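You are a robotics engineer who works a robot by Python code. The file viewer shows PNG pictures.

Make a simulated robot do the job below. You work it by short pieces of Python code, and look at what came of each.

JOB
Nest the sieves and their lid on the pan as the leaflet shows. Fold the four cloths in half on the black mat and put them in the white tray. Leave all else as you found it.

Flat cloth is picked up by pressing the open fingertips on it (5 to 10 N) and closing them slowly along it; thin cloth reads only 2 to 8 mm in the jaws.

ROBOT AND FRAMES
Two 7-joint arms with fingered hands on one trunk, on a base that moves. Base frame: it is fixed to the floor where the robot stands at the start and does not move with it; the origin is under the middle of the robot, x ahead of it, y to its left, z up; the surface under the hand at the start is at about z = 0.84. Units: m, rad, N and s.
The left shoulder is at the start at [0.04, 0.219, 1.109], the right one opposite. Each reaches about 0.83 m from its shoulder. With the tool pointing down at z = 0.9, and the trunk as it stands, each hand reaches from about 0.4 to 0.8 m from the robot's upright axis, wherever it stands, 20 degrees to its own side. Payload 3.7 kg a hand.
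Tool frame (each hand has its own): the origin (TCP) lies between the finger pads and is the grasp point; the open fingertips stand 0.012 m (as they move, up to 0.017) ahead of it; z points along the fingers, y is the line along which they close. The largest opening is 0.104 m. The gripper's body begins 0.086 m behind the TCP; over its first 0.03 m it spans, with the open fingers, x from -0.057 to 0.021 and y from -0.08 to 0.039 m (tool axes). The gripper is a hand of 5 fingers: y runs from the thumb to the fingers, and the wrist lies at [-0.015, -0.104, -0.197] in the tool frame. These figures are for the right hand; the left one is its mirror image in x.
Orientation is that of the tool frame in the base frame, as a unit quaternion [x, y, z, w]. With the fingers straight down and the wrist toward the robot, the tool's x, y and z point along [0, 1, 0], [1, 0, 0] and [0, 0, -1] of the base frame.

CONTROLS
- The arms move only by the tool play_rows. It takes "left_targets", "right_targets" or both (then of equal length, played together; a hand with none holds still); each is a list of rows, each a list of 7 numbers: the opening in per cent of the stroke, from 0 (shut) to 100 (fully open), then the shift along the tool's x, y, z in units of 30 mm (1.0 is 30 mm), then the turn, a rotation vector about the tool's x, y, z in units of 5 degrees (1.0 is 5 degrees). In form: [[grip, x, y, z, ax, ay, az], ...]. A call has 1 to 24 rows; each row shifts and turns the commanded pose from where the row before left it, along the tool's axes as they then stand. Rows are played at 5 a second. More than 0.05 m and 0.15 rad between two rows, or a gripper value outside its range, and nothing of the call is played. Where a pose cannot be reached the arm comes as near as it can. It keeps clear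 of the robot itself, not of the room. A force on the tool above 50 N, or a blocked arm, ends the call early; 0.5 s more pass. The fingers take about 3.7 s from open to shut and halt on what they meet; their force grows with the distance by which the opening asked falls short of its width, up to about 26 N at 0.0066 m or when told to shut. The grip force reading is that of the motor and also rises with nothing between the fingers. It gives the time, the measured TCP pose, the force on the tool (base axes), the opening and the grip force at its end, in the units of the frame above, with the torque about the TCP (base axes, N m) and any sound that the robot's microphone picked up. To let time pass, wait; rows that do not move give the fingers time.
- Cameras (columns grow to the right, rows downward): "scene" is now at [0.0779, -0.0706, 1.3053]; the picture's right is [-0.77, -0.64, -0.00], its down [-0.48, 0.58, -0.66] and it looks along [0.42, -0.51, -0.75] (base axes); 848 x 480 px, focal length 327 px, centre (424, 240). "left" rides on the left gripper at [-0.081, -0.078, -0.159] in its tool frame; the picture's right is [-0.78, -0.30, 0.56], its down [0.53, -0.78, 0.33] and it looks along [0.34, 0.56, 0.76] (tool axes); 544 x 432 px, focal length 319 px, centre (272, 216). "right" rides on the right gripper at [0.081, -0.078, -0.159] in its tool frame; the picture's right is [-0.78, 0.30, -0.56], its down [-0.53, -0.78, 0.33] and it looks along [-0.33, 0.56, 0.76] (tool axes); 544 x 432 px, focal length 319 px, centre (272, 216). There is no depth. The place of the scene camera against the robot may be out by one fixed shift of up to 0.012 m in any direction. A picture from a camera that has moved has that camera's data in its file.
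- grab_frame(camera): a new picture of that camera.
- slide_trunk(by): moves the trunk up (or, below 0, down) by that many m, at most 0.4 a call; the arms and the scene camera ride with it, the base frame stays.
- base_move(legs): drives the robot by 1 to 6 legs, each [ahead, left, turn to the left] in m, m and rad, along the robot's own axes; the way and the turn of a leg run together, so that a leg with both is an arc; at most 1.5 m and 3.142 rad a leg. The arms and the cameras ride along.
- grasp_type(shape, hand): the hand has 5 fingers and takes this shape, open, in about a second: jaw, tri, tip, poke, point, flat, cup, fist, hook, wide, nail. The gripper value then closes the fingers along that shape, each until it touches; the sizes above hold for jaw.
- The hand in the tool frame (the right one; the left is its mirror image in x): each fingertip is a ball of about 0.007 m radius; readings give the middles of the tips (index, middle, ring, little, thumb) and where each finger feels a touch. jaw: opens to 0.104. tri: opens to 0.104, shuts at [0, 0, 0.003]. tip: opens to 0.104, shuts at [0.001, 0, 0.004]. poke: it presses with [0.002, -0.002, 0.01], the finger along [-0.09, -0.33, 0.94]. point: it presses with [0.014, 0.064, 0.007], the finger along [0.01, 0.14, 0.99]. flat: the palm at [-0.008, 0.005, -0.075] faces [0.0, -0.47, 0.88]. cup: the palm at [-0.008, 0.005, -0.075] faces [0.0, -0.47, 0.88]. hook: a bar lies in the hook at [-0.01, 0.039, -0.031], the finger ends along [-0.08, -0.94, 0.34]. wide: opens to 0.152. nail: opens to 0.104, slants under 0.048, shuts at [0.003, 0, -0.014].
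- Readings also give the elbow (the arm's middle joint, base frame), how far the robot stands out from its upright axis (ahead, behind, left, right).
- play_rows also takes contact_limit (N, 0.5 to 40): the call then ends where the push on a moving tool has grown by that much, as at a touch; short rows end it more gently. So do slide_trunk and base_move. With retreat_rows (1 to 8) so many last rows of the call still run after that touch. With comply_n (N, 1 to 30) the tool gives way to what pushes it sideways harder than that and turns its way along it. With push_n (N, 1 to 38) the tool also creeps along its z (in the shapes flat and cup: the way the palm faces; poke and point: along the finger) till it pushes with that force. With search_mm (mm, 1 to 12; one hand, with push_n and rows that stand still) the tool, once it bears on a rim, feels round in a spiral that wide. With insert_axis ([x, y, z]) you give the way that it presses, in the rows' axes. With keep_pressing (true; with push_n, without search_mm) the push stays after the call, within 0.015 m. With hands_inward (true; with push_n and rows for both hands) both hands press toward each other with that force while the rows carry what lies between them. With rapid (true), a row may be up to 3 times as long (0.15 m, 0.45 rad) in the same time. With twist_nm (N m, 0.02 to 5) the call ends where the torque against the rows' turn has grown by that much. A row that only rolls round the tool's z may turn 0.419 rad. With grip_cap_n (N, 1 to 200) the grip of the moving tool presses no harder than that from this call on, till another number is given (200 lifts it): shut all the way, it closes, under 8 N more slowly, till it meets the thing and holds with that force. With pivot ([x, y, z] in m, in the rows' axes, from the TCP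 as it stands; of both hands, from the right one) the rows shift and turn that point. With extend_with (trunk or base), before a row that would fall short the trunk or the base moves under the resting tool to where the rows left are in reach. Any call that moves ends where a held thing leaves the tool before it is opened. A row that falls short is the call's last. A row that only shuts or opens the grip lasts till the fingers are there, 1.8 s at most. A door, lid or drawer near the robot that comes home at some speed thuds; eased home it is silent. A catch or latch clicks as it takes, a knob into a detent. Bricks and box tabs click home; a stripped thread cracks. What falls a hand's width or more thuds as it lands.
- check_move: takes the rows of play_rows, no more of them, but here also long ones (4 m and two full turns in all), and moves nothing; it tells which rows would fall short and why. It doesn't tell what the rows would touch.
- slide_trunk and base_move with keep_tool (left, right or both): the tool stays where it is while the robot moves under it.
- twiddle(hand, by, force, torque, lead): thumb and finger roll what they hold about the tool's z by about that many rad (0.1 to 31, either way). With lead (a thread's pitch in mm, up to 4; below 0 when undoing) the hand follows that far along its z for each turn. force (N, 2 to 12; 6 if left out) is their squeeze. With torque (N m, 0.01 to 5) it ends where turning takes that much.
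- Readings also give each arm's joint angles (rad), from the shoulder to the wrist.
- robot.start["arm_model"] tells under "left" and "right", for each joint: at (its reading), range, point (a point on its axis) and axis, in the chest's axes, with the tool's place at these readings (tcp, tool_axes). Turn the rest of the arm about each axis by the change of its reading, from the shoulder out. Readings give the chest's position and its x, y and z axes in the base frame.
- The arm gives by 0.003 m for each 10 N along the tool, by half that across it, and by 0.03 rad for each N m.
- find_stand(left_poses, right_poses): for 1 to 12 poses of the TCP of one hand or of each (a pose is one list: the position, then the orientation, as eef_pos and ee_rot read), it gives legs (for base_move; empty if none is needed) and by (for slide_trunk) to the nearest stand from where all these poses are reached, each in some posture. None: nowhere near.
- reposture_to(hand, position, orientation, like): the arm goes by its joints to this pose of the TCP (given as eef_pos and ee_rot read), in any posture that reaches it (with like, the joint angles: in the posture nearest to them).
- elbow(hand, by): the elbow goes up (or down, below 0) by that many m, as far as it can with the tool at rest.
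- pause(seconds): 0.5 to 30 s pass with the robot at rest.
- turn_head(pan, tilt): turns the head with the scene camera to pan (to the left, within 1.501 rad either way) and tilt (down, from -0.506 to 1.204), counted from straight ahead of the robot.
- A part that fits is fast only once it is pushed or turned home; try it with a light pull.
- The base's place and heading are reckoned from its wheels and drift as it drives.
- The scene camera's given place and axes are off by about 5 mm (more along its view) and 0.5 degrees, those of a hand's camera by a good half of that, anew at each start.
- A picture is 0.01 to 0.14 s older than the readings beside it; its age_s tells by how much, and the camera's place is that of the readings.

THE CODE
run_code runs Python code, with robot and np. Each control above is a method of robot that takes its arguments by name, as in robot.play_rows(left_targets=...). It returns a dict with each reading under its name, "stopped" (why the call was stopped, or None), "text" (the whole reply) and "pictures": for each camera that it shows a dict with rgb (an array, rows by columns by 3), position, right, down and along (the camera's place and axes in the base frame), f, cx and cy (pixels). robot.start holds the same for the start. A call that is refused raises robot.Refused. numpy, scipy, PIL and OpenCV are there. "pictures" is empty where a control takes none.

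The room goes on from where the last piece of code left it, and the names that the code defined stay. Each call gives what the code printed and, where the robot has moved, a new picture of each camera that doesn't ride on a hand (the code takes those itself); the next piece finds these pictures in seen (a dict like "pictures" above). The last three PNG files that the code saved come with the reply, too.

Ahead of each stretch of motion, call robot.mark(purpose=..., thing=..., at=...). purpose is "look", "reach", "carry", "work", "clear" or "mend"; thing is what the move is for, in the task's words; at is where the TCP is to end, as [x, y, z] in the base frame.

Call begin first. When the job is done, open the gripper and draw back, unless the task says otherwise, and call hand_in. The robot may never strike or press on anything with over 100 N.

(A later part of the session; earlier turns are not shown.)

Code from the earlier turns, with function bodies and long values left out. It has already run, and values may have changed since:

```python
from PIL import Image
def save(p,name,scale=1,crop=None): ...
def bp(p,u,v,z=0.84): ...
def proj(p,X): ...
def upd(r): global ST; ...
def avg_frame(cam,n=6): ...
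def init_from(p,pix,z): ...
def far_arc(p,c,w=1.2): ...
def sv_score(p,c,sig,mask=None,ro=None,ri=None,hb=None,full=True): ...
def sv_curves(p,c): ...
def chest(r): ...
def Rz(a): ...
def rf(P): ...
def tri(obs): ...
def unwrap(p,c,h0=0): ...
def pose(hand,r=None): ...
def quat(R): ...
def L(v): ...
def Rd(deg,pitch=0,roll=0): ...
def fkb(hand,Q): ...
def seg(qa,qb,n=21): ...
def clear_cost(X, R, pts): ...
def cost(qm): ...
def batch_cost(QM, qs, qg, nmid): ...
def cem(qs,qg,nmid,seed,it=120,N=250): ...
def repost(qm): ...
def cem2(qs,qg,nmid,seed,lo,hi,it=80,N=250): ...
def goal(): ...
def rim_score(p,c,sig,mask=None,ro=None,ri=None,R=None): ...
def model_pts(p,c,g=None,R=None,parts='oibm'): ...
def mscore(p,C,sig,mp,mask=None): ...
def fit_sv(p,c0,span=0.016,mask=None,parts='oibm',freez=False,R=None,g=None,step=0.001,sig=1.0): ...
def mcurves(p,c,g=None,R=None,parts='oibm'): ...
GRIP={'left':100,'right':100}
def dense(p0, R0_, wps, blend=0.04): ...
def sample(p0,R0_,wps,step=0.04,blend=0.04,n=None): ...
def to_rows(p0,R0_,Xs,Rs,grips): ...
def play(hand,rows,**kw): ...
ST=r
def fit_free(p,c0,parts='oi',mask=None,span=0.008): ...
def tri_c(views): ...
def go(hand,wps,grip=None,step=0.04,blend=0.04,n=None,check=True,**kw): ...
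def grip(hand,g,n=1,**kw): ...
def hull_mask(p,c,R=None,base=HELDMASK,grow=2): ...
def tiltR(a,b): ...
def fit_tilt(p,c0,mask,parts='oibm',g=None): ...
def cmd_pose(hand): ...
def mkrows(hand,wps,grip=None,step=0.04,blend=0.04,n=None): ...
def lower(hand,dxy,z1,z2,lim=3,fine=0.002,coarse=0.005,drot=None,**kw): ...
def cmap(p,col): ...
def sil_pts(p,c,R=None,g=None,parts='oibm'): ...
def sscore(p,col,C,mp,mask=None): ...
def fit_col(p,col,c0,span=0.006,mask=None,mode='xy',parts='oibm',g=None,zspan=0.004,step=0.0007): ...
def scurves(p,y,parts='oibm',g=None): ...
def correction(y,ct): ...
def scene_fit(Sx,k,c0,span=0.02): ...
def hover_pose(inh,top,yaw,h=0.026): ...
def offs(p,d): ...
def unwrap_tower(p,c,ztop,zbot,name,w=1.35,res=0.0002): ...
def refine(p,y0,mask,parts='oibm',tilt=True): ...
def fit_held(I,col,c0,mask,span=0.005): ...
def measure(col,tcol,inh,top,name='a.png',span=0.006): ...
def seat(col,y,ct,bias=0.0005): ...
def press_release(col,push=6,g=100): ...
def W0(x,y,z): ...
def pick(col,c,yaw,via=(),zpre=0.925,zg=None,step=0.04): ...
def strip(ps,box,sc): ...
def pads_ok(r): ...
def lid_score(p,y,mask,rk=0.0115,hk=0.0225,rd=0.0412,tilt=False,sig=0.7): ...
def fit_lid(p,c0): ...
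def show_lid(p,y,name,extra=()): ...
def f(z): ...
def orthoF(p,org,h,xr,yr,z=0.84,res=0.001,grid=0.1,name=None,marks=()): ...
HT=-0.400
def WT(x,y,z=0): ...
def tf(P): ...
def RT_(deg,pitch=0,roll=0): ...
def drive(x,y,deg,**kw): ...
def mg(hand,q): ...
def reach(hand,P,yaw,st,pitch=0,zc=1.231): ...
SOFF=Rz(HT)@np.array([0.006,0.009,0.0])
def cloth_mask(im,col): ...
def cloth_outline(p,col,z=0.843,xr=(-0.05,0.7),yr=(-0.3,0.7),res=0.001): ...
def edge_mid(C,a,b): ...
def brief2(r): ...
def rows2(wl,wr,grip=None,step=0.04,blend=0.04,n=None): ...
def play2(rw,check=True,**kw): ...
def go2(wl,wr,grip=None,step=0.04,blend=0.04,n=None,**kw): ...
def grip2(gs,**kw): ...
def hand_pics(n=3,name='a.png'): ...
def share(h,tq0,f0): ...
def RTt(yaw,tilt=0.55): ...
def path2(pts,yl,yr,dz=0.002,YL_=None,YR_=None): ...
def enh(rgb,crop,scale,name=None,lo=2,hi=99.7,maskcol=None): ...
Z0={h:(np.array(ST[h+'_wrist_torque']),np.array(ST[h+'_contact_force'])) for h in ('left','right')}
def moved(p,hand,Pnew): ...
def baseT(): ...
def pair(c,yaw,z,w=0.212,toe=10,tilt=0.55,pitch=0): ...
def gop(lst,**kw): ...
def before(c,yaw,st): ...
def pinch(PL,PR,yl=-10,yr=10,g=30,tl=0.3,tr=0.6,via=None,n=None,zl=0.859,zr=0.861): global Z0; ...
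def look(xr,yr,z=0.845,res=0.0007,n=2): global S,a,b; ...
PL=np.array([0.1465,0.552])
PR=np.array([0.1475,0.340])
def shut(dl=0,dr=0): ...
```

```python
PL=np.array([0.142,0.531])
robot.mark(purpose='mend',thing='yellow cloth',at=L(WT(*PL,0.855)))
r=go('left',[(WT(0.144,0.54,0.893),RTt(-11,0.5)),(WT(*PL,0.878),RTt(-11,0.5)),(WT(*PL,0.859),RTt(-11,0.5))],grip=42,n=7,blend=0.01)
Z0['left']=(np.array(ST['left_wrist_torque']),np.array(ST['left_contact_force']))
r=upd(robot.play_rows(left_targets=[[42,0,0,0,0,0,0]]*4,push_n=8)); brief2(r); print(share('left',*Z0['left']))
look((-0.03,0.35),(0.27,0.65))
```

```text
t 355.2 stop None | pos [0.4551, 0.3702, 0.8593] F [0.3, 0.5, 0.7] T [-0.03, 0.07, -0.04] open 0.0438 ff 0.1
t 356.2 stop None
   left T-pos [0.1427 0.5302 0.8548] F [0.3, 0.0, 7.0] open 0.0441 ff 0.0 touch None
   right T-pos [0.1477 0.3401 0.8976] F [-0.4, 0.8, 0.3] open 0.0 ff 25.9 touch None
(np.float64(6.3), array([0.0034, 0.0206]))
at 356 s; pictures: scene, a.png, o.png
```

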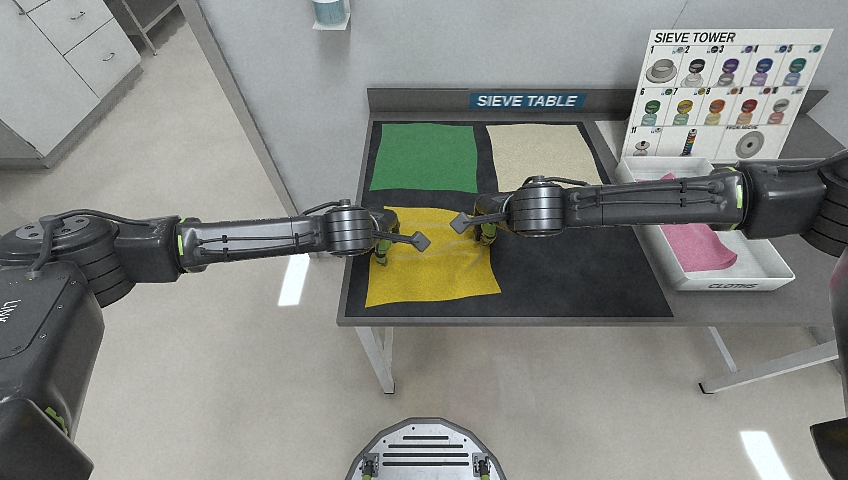

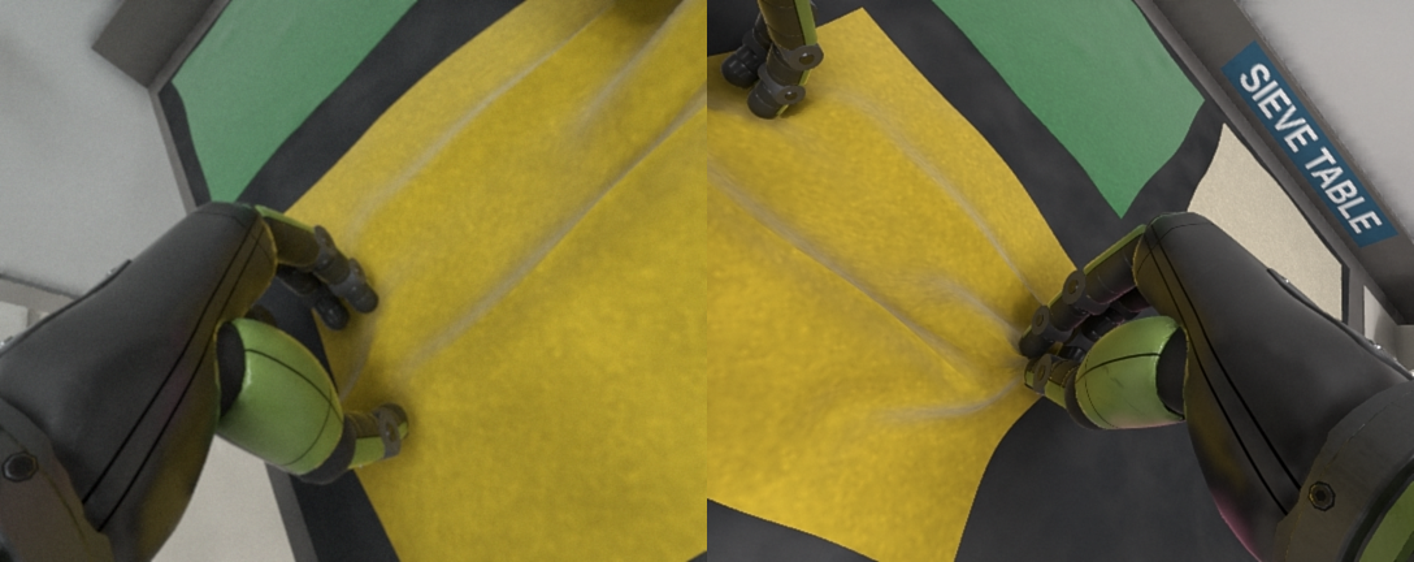

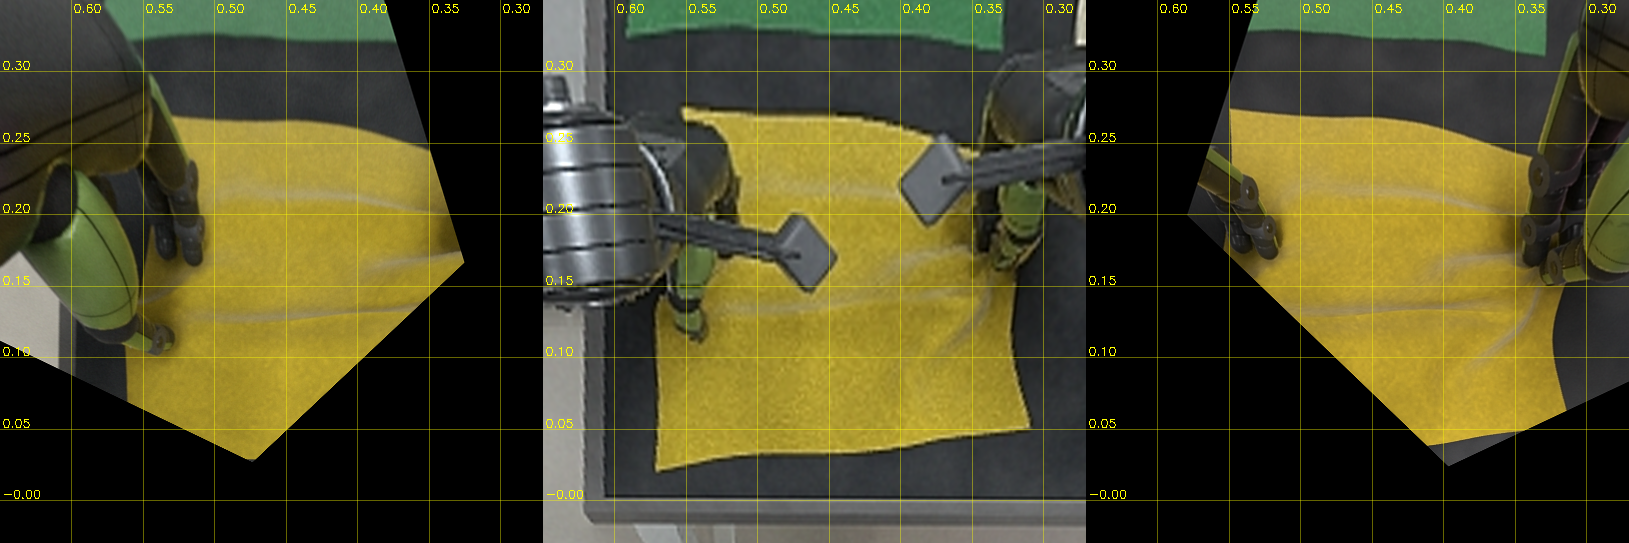

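```python
r=upd(robot.play_rows(left_targets=[[0,0,0,0,0,0,0]]*2,push_n=8)); GRIP['left']=0; brief2(r); print(r['left_fingertips'])
look((-0.03,0.35),(0.27,0.65))
```

```text
t 359.3 stop None
   left T-pos [0.1422 0.5292 0.8555] F [-1.1, 0.9, 9.0] open 0.0 ff 26.2 touch [None, None, None, None, [-0.0023, -0.015, 0.0127]]
   right T-pos [0.1475 0.34   0.8976] F [-0.5, 1.0, 0.0] open 0.0 ff 25.8 touch None
[[-0.0093, 0.0018, 0.0046], [0.0084, 0.0033, 0.0039], [0.0249, -0.0069, -0.0622], [0.0359, -0.0082, -0.0688], [0.0008, -0.0113, 0.0041]]
at 359 s; pictures: scene, a.png, o.png
```

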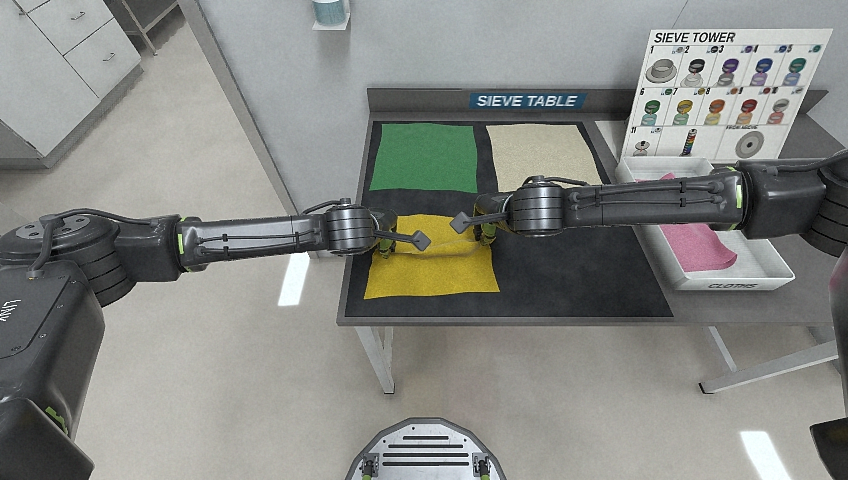

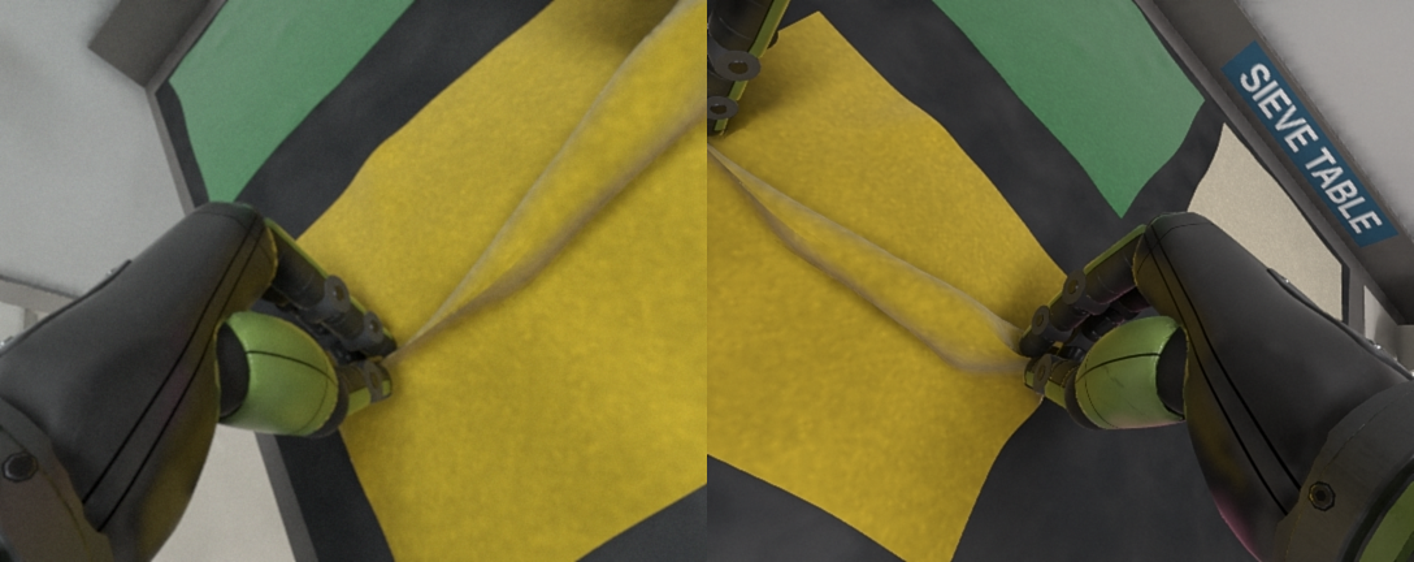

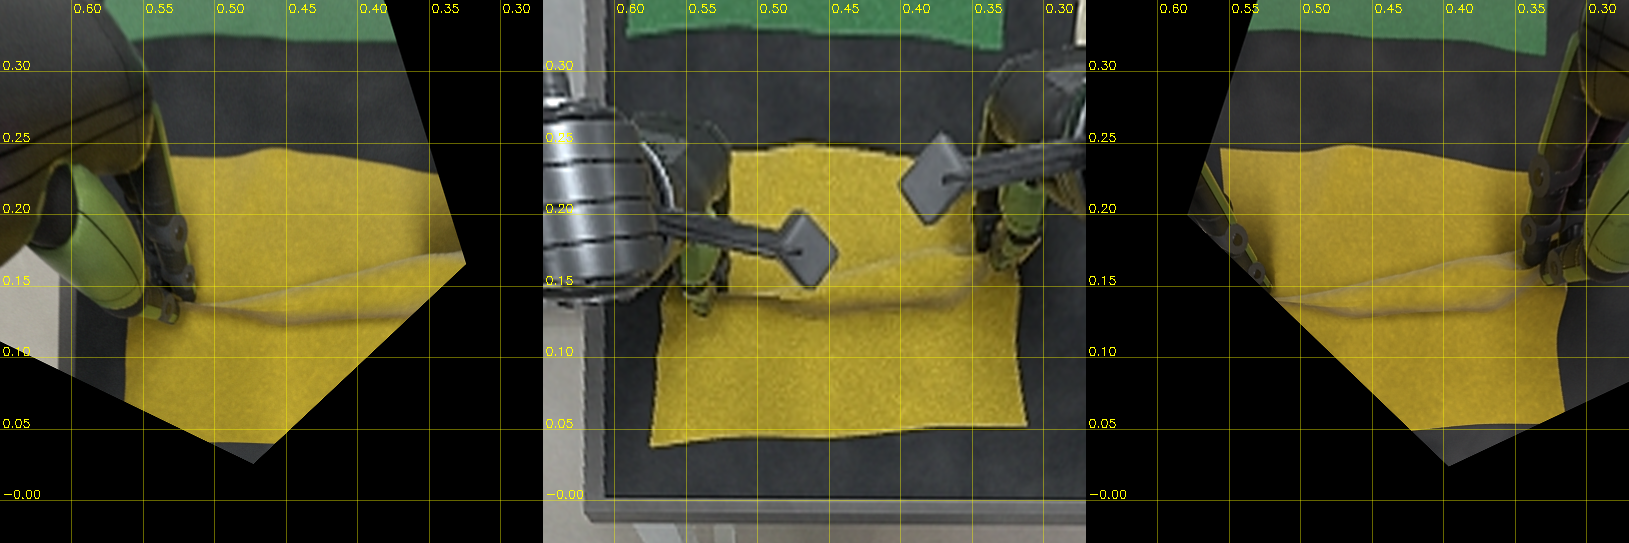

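```python
robot.mark(purpose='work',thing='yellow cloth',at=L(WT(0.26,0.335,0.995)))
r=go2([(WT(0.144,0.535,0.93),RTt(-11)),(WT(0.17,0.538,0.985),RTt(-10)),(WT(0.26,0.538,0.993),RTt(-10))],
      [(WT(0.147,0.338,0.94),RTt(10)),(WT(0.17,0.335,0.987),RTt(10)),(WT(0.26,0.335,0.995),RTt(10))],grip=0,n=13,blend=0.04)
a,b=hand_pics(2,'a.png'); S=avg_frame('scene',3); save(S,'s.png',5,(330,140,530,290))
```

```text
t 362.5 stop None
   left T-pos [0.2598 0.5365 0.9943] F [-1.6, -3.5, 0.4] open 0.0 ff 25.5 touch None
   right T-pos [0.2604 0.3365 0.9967] F [0.6, 4.5, 0.4] open 0.0 ff 26.0 touch None
at 364 s; pictures: scene, a.png, s.png
```

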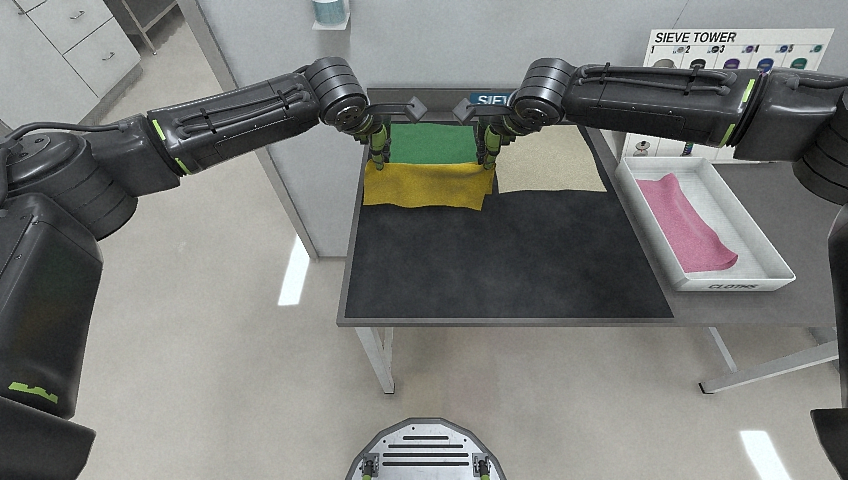

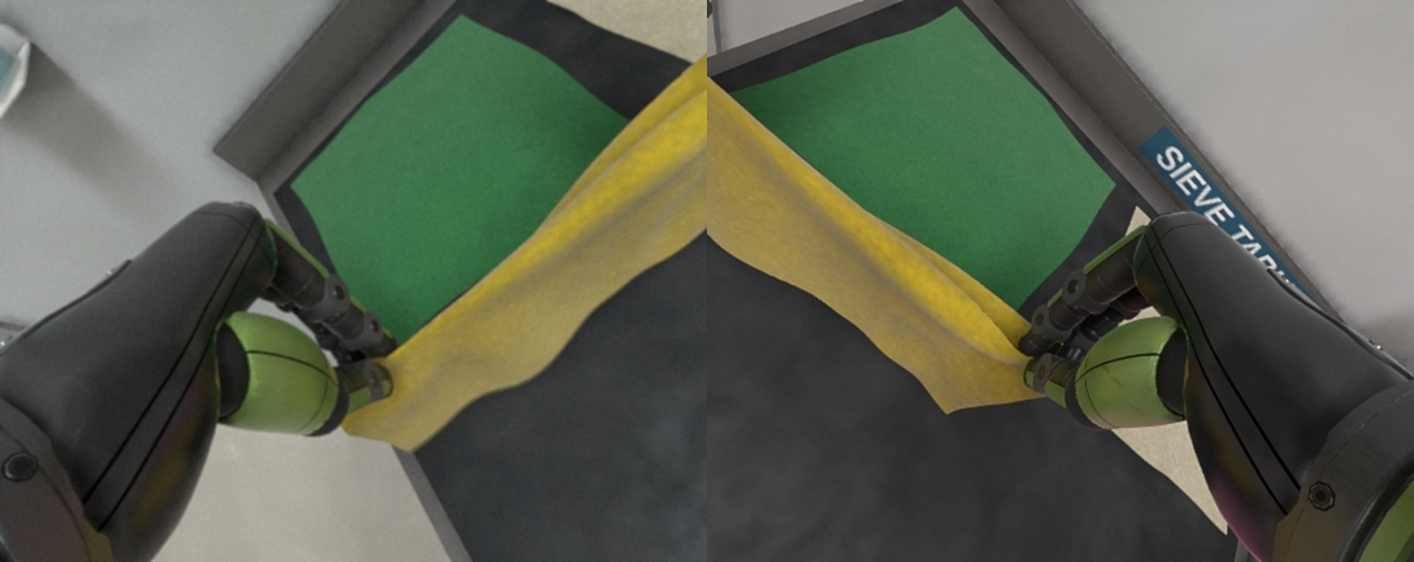

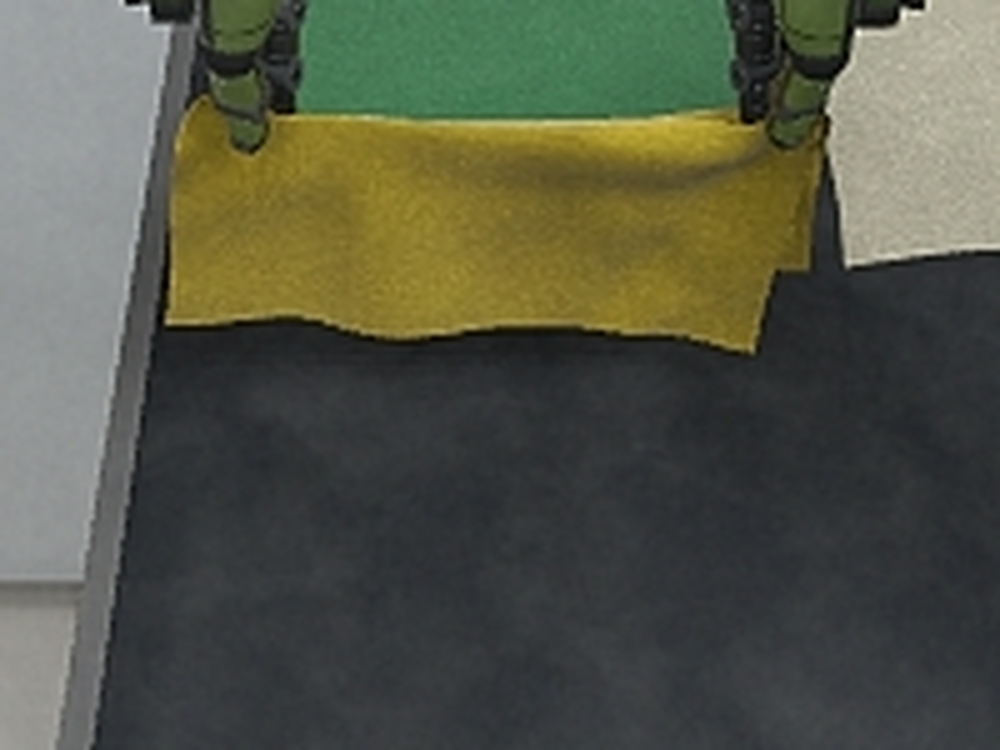

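```python
Sx=offs(S,SOFF)
for nm,(u,v),p,(u2,v2) in [('NL',(363.4,205),a,(412/1.3,454/1.3)),('NR',(481,210.6),b,(241/1.3,414/1.3)),('mid',(409,208),a,(550/1.3,362/1.3))]:
    X=tri([(Sx,u,v),(p,u2,v2)]); print(nm,tf(X).round(3),np.round(proj(Sx,X),1),(u,v),np.round(proj(p,X),1),(round(u2),round(v2)))
for z in (0.87,0.88): print([tf(bp(Sx,u,v,z)).round(3) for u,v in [(363.4,205),(409,208),(440,205),(481,210.6),(492,194)]])
```

```text
NL [0.243 0.587 0.883] [365.3 205.9] (363.4, 205) [312.  350.6] (317, 349)
NR [0.245 0.332 0.863] [480.6 210.7] (481, 210.6) [186.2 319. ] (185, 318)
mid [0.235 0.483 0.885] [412.6 207.8] (409, 208) [415.1 285.2] (423, 278)
[array([0.257, 0.595, 0.87 ]), array([0.248, 0.492, 0.87 ]), array([0.257, 0.423, 0.87 ]), array([0.24 , 0.333, 0.87 ]), array([0.29 , 0.302, 0.87 ])]
[array([0.248, 0.592, 0.88 ]), array([0.239, 0.492, 0.88 ]), array([0.248, 0.424, 0.88 ]), array([0.231, 0.335, 0.88 ]), array([0.28 , 0.305, 0.88 ])]
at 364 s; pictures: none, as the robot has not moved
```

```python
robot.mark(purpose='work',thing='yellow cloth',at=L(WT(0.07,0.333,0.862)))
W=0.197; yc=0.431
lst=[pair((x,yc),0,z,w=W) for x,z in [(0.238,0.974),(0.155,0.945),(0.105,0.903),(0.07,0.861)]]
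r=gop(lst,grip=0,n=15,blend=0.03)
look((-0.03,0.30),(0.27,0.65),n=3)
```

```text
t 367.0 stop None
   left T-pos [0.07   0.5293 0.8615] F [0.7, -0.1, 1.5] open 0.0 ff 25.8 touch None
   right T-pos [0.0699 0.3326 0.8639] F [-0.3, 0.8, 1.0] open 0.0 ff 25.9 touch None
at 367 s; pictures: scene, a.png, o.png
```

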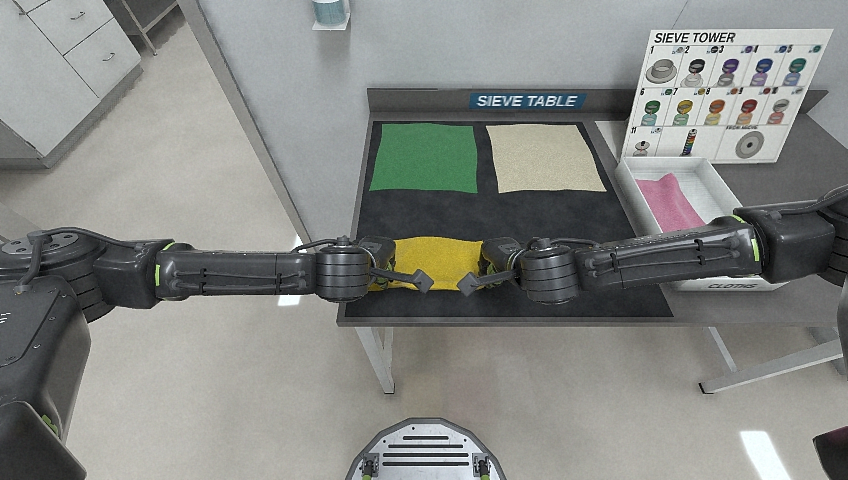

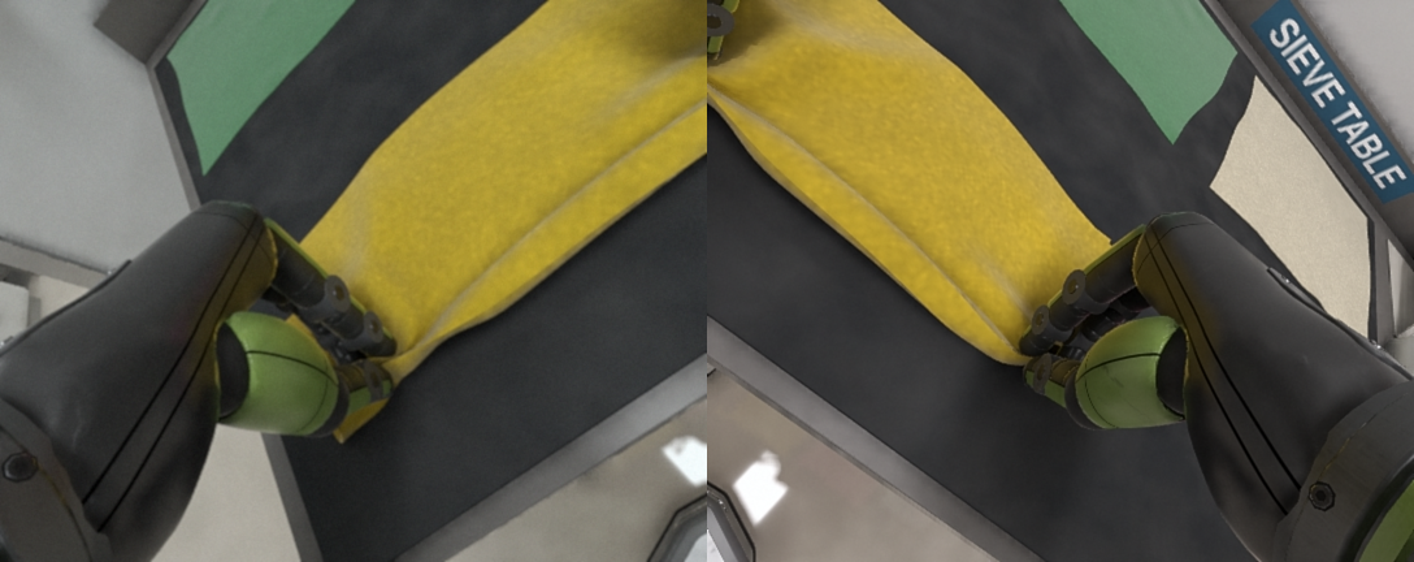

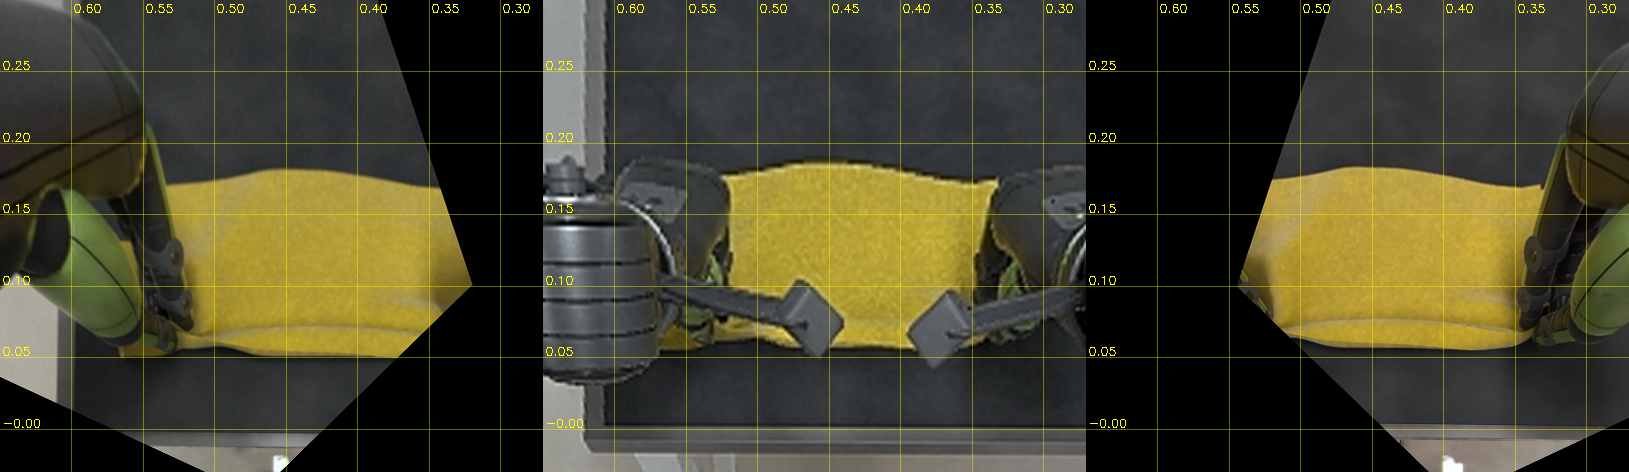

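```python
robot.mark(purpose='clear',thing='yellow cloth',at=L(WT(0.055,0.333,0.89)))
r=grip2([30])
r=gop([pair((0.068,yc),0,0.88,w=W),pair((0.055,yc),0,0.895,w=W+0.004)],grip=lambda f:30+8*f,n=4,blend=0.01)
look((-0.03,0.30),(0.27,0.65),n=3)
```

```text
t 368.3 stop None
   left T-pos [0.07   0.5294 0.8613] F [0.4, 0.3, 0.7] open 0.0319 ff 0.1 touch None
   right T-pos [0.0699 0.3323 0.8637] F [-0.5, 0.8, 0.6] open 0.0322 ff 0.0 touch None
t 369.6 stop None
   left T-pos [0.0552 0.5309 0.896 ] F [0.5, 0.3, 0.6] open 0.0389 ff 0.0 touch None
   right T-pos [0.0547 0.3306 0.8983] F [-0.3, 0.8, 0.5] open 0.0371 ff 0.0 touch None
at 370 s; pictures: scene, a.png, o.png
```

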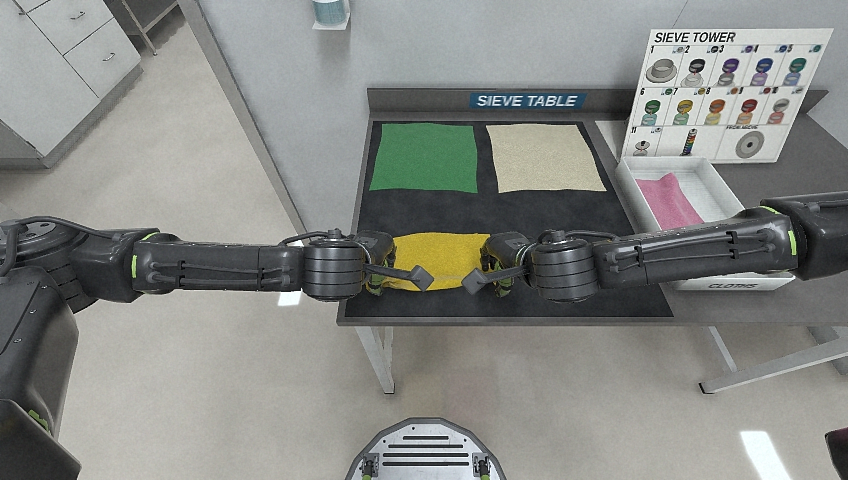

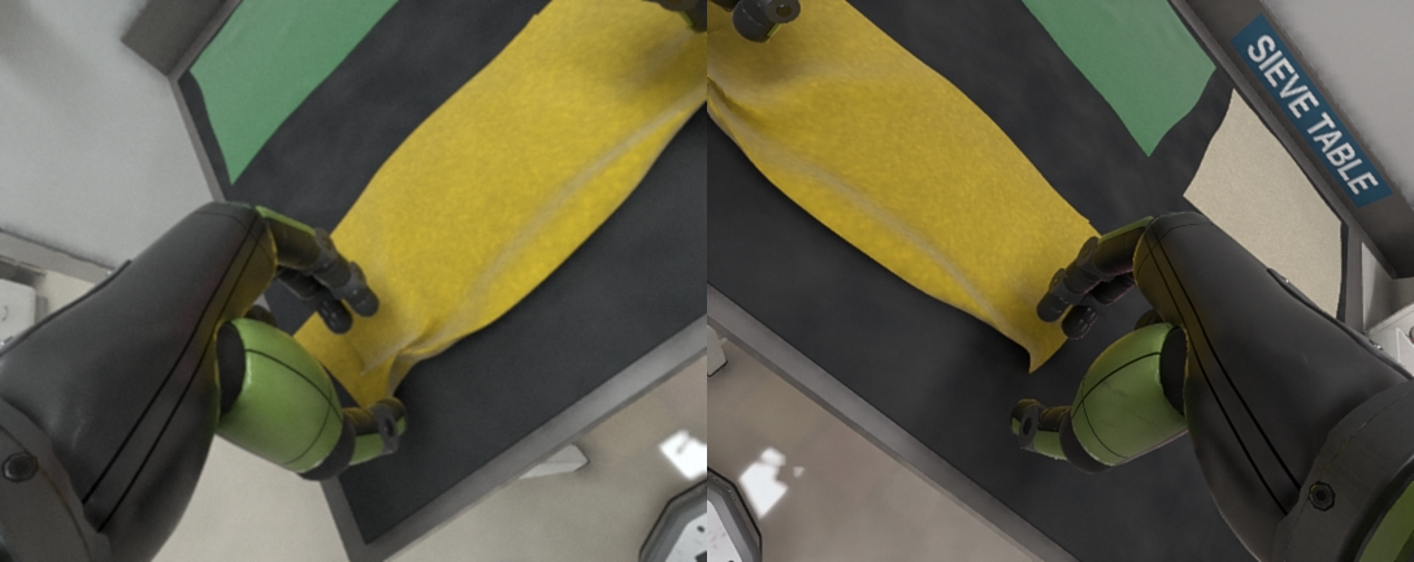

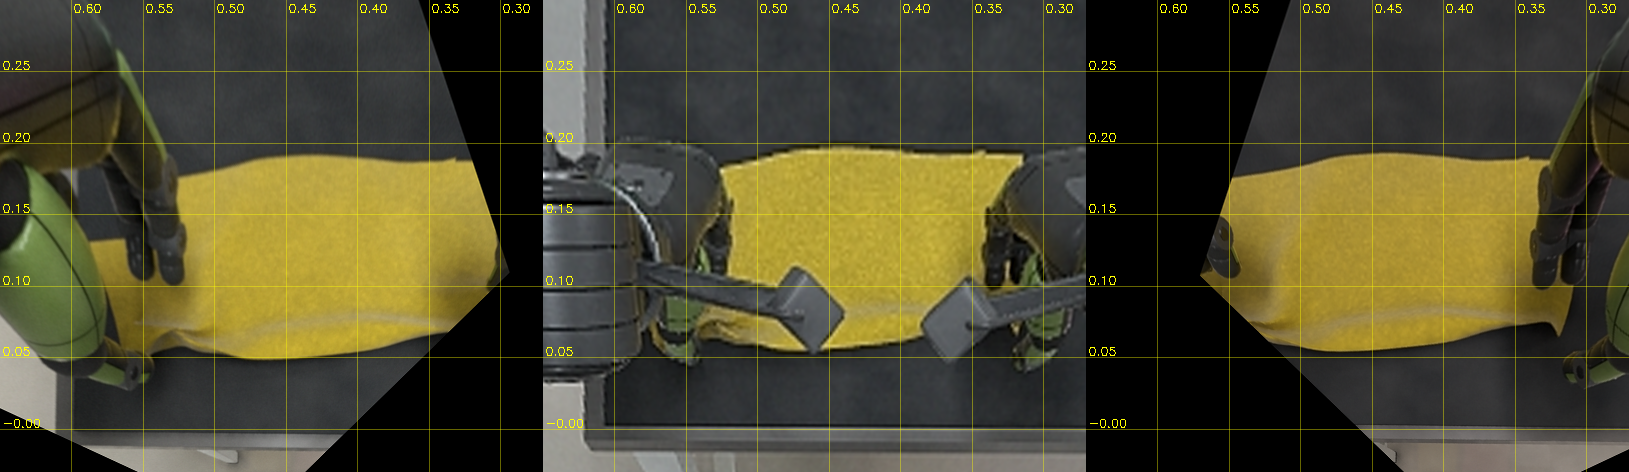

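```python
a,b=avg_frame('left',6),avg_frame('right',6); S=avg_frame('scene',12)
A=Image.fromarray(a['rgb'][140:350,190:400]).resize((840,840),Image.BICUBIC)
E=Image.fromarray(enh(a['rgb'],(190,140,400,350),4,maskcol='yellow')).convert('RGB')
Image.fromarray(np.hstack([np.array(A),np.array(E)])).save('a.png')
Image.fromarray(enh(b['rgb'],(0,0,340,320),3,maskcol='yellow')).save('b.png')
save(S,'s.png',7,(345,215,525,310))
```

```text
at 370 s; pictures: a.png, b.png, s.png
```

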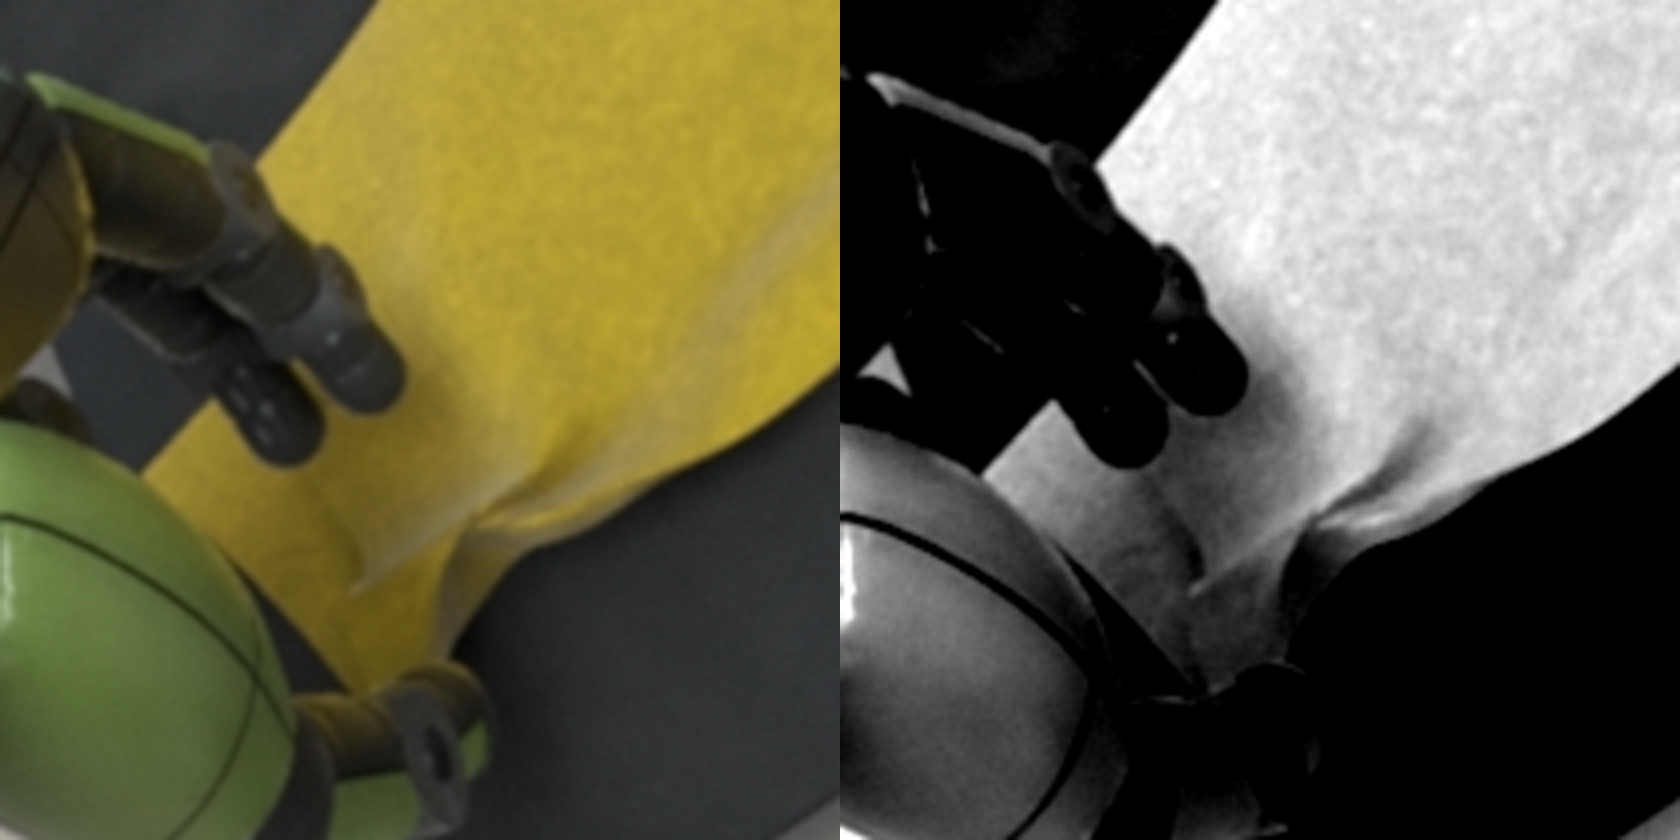

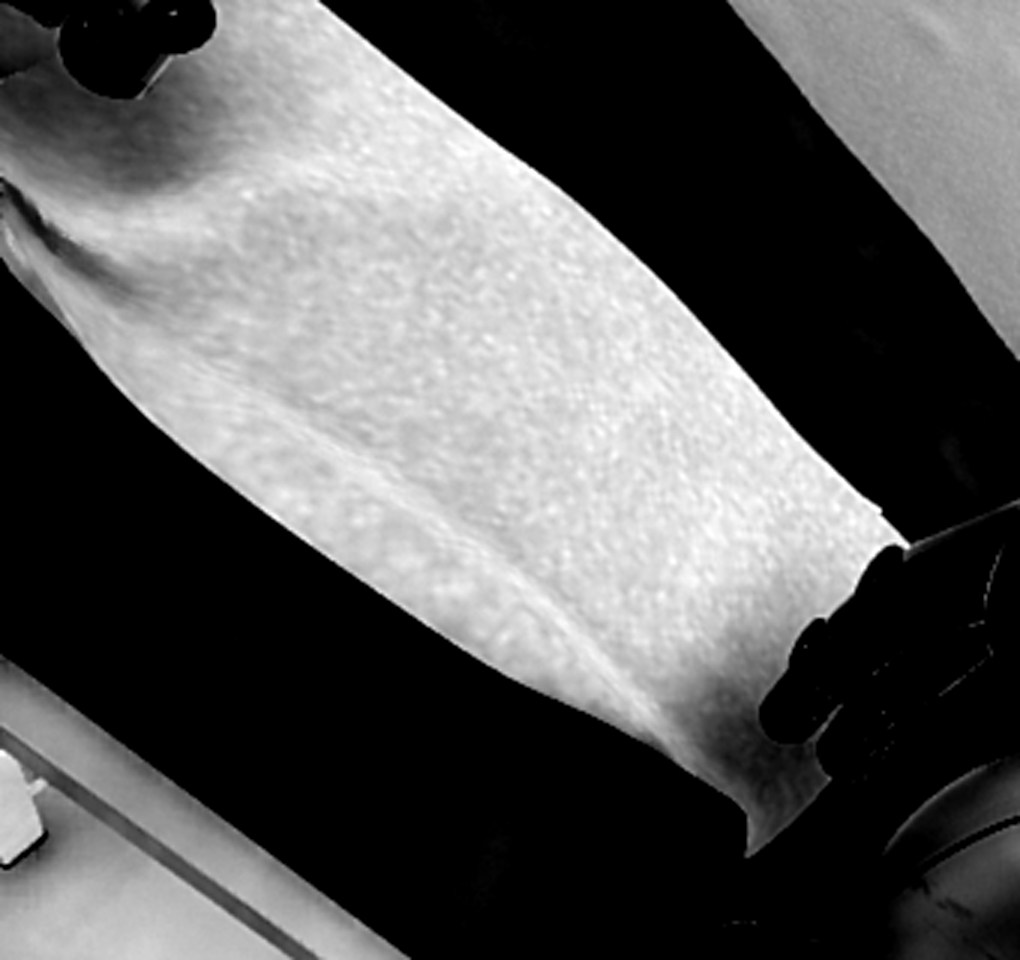

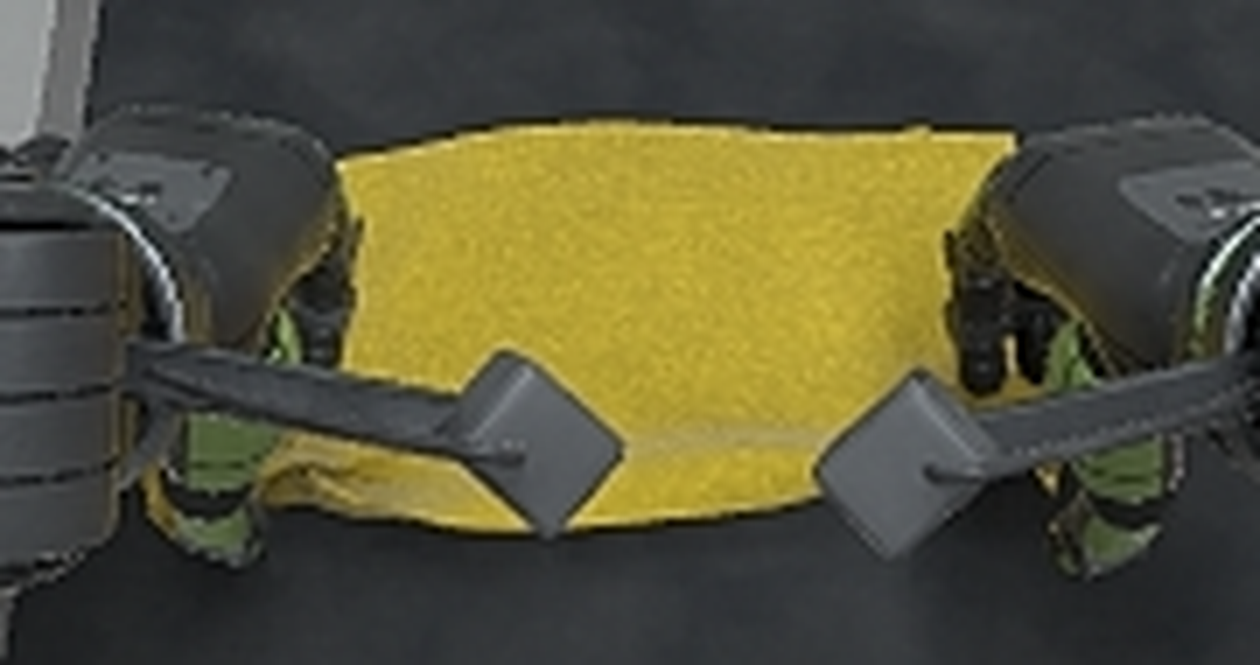

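```python
robot.mark(purpose='mend',thing='yellow cloth',at=L(WT(0.127,0.57,0.858)))
r=go('left',[(WT(0.085,0.572,0.888),RTt(-10,6)),(WT(0.091,0.576,0.861),RTt(-10,8))],grip=38,n=5,blend=0.012)
r=upd(robot.play_rows(left_targets=[[38,0,0,0,0,0,0]]*4,push_n=5)); brief2(r)
look((-0.03,0.30),(0.27,0.65),n=2)
```

```text
t 370.9 stop None | pos [0.4264, 0.4322, 0.8608] F [-0.2, 0.5, 0.8] T [-0.04, 0.0, -0.01] open 0.0391 ff 0.0
t 372.2 stop None
   left T-pos [0.0914 0.5759 0.8586] F [0.0, -0.1, 3.5] open 0.0397 ff 0.0 touch None
   right T-pos [0.0546 0.3304 0.8982] F [-0.4, 0.7, 0.6] open 0.0371 ff 0.1 touch None
at 372 s; pictures: scene, a.png, o.png
```

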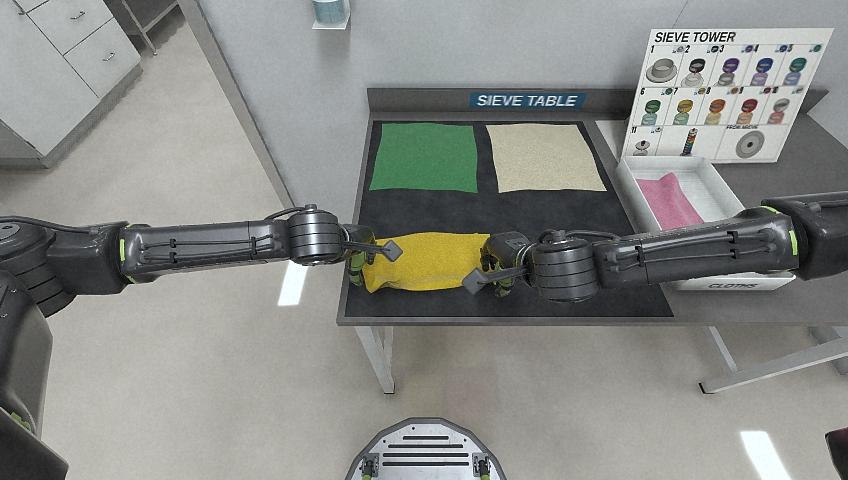

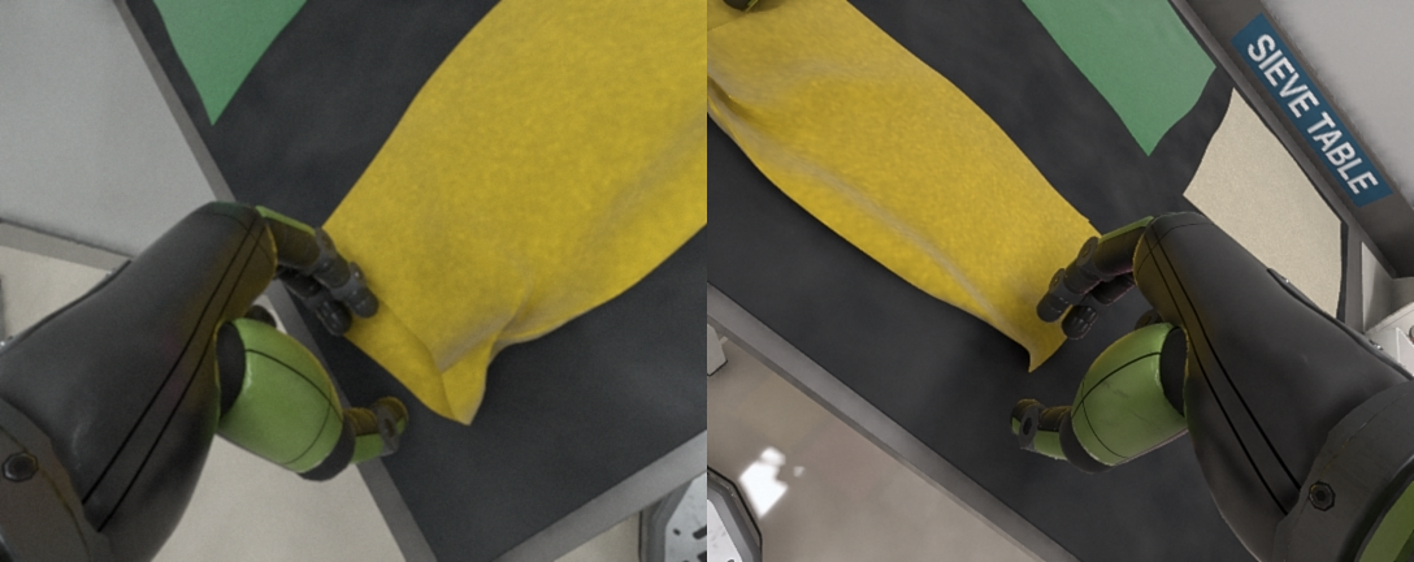

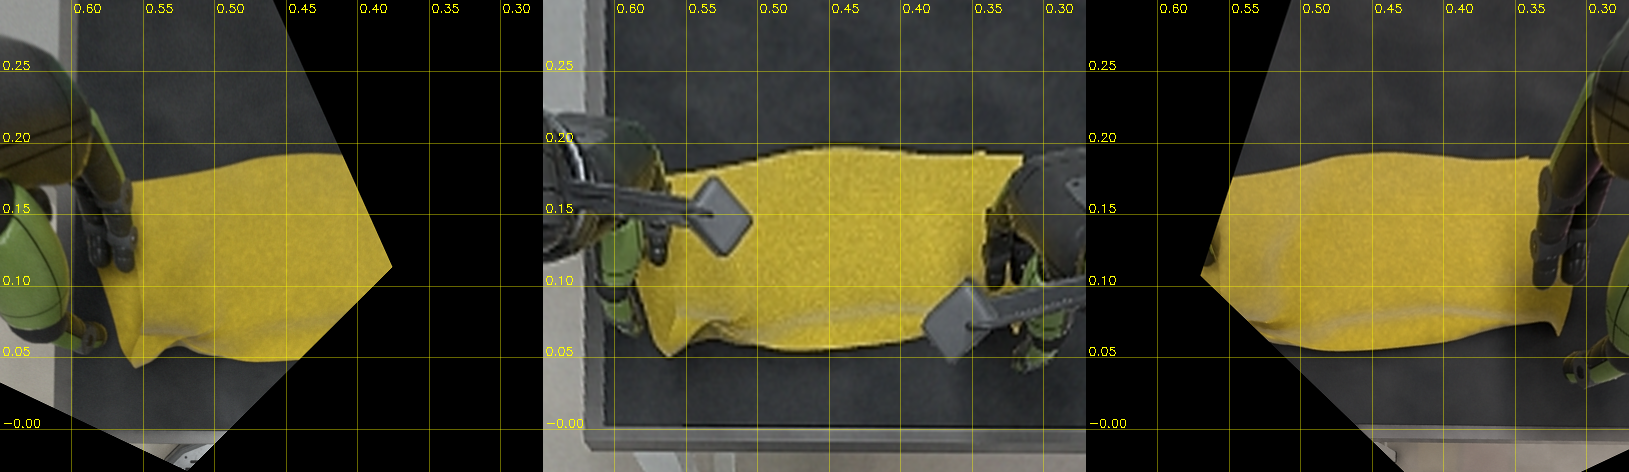

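```python
_,R=pose('left'); d=R.T@(Rz(HT)@np.array([0.036,-0.004,0]))/0.03/6
rows=[[38,0,0,0,0,-0.5,0]]+[[38]+list(d)+[0,0,0]]*6
r=upd(robot.play_rows(left_targets=rows,push_n=4)); brief2(r)
look((-0.03,0.30),(0.27,0.65),n=2)
```

```text
t 374.1 stop None
   left T-pos [0.1269 0.5721 0.8588] F [-0.5, 0.9, 5.4] open 0.0394 ff 0.1 touch None
   right T-pos [0.0546 0.3303 0.8982] F [-0.5, 0.8, 0.6] open 0.0371 ff 0.1 touch None
at 374 s; pictures: scene, a.png, o.png
```

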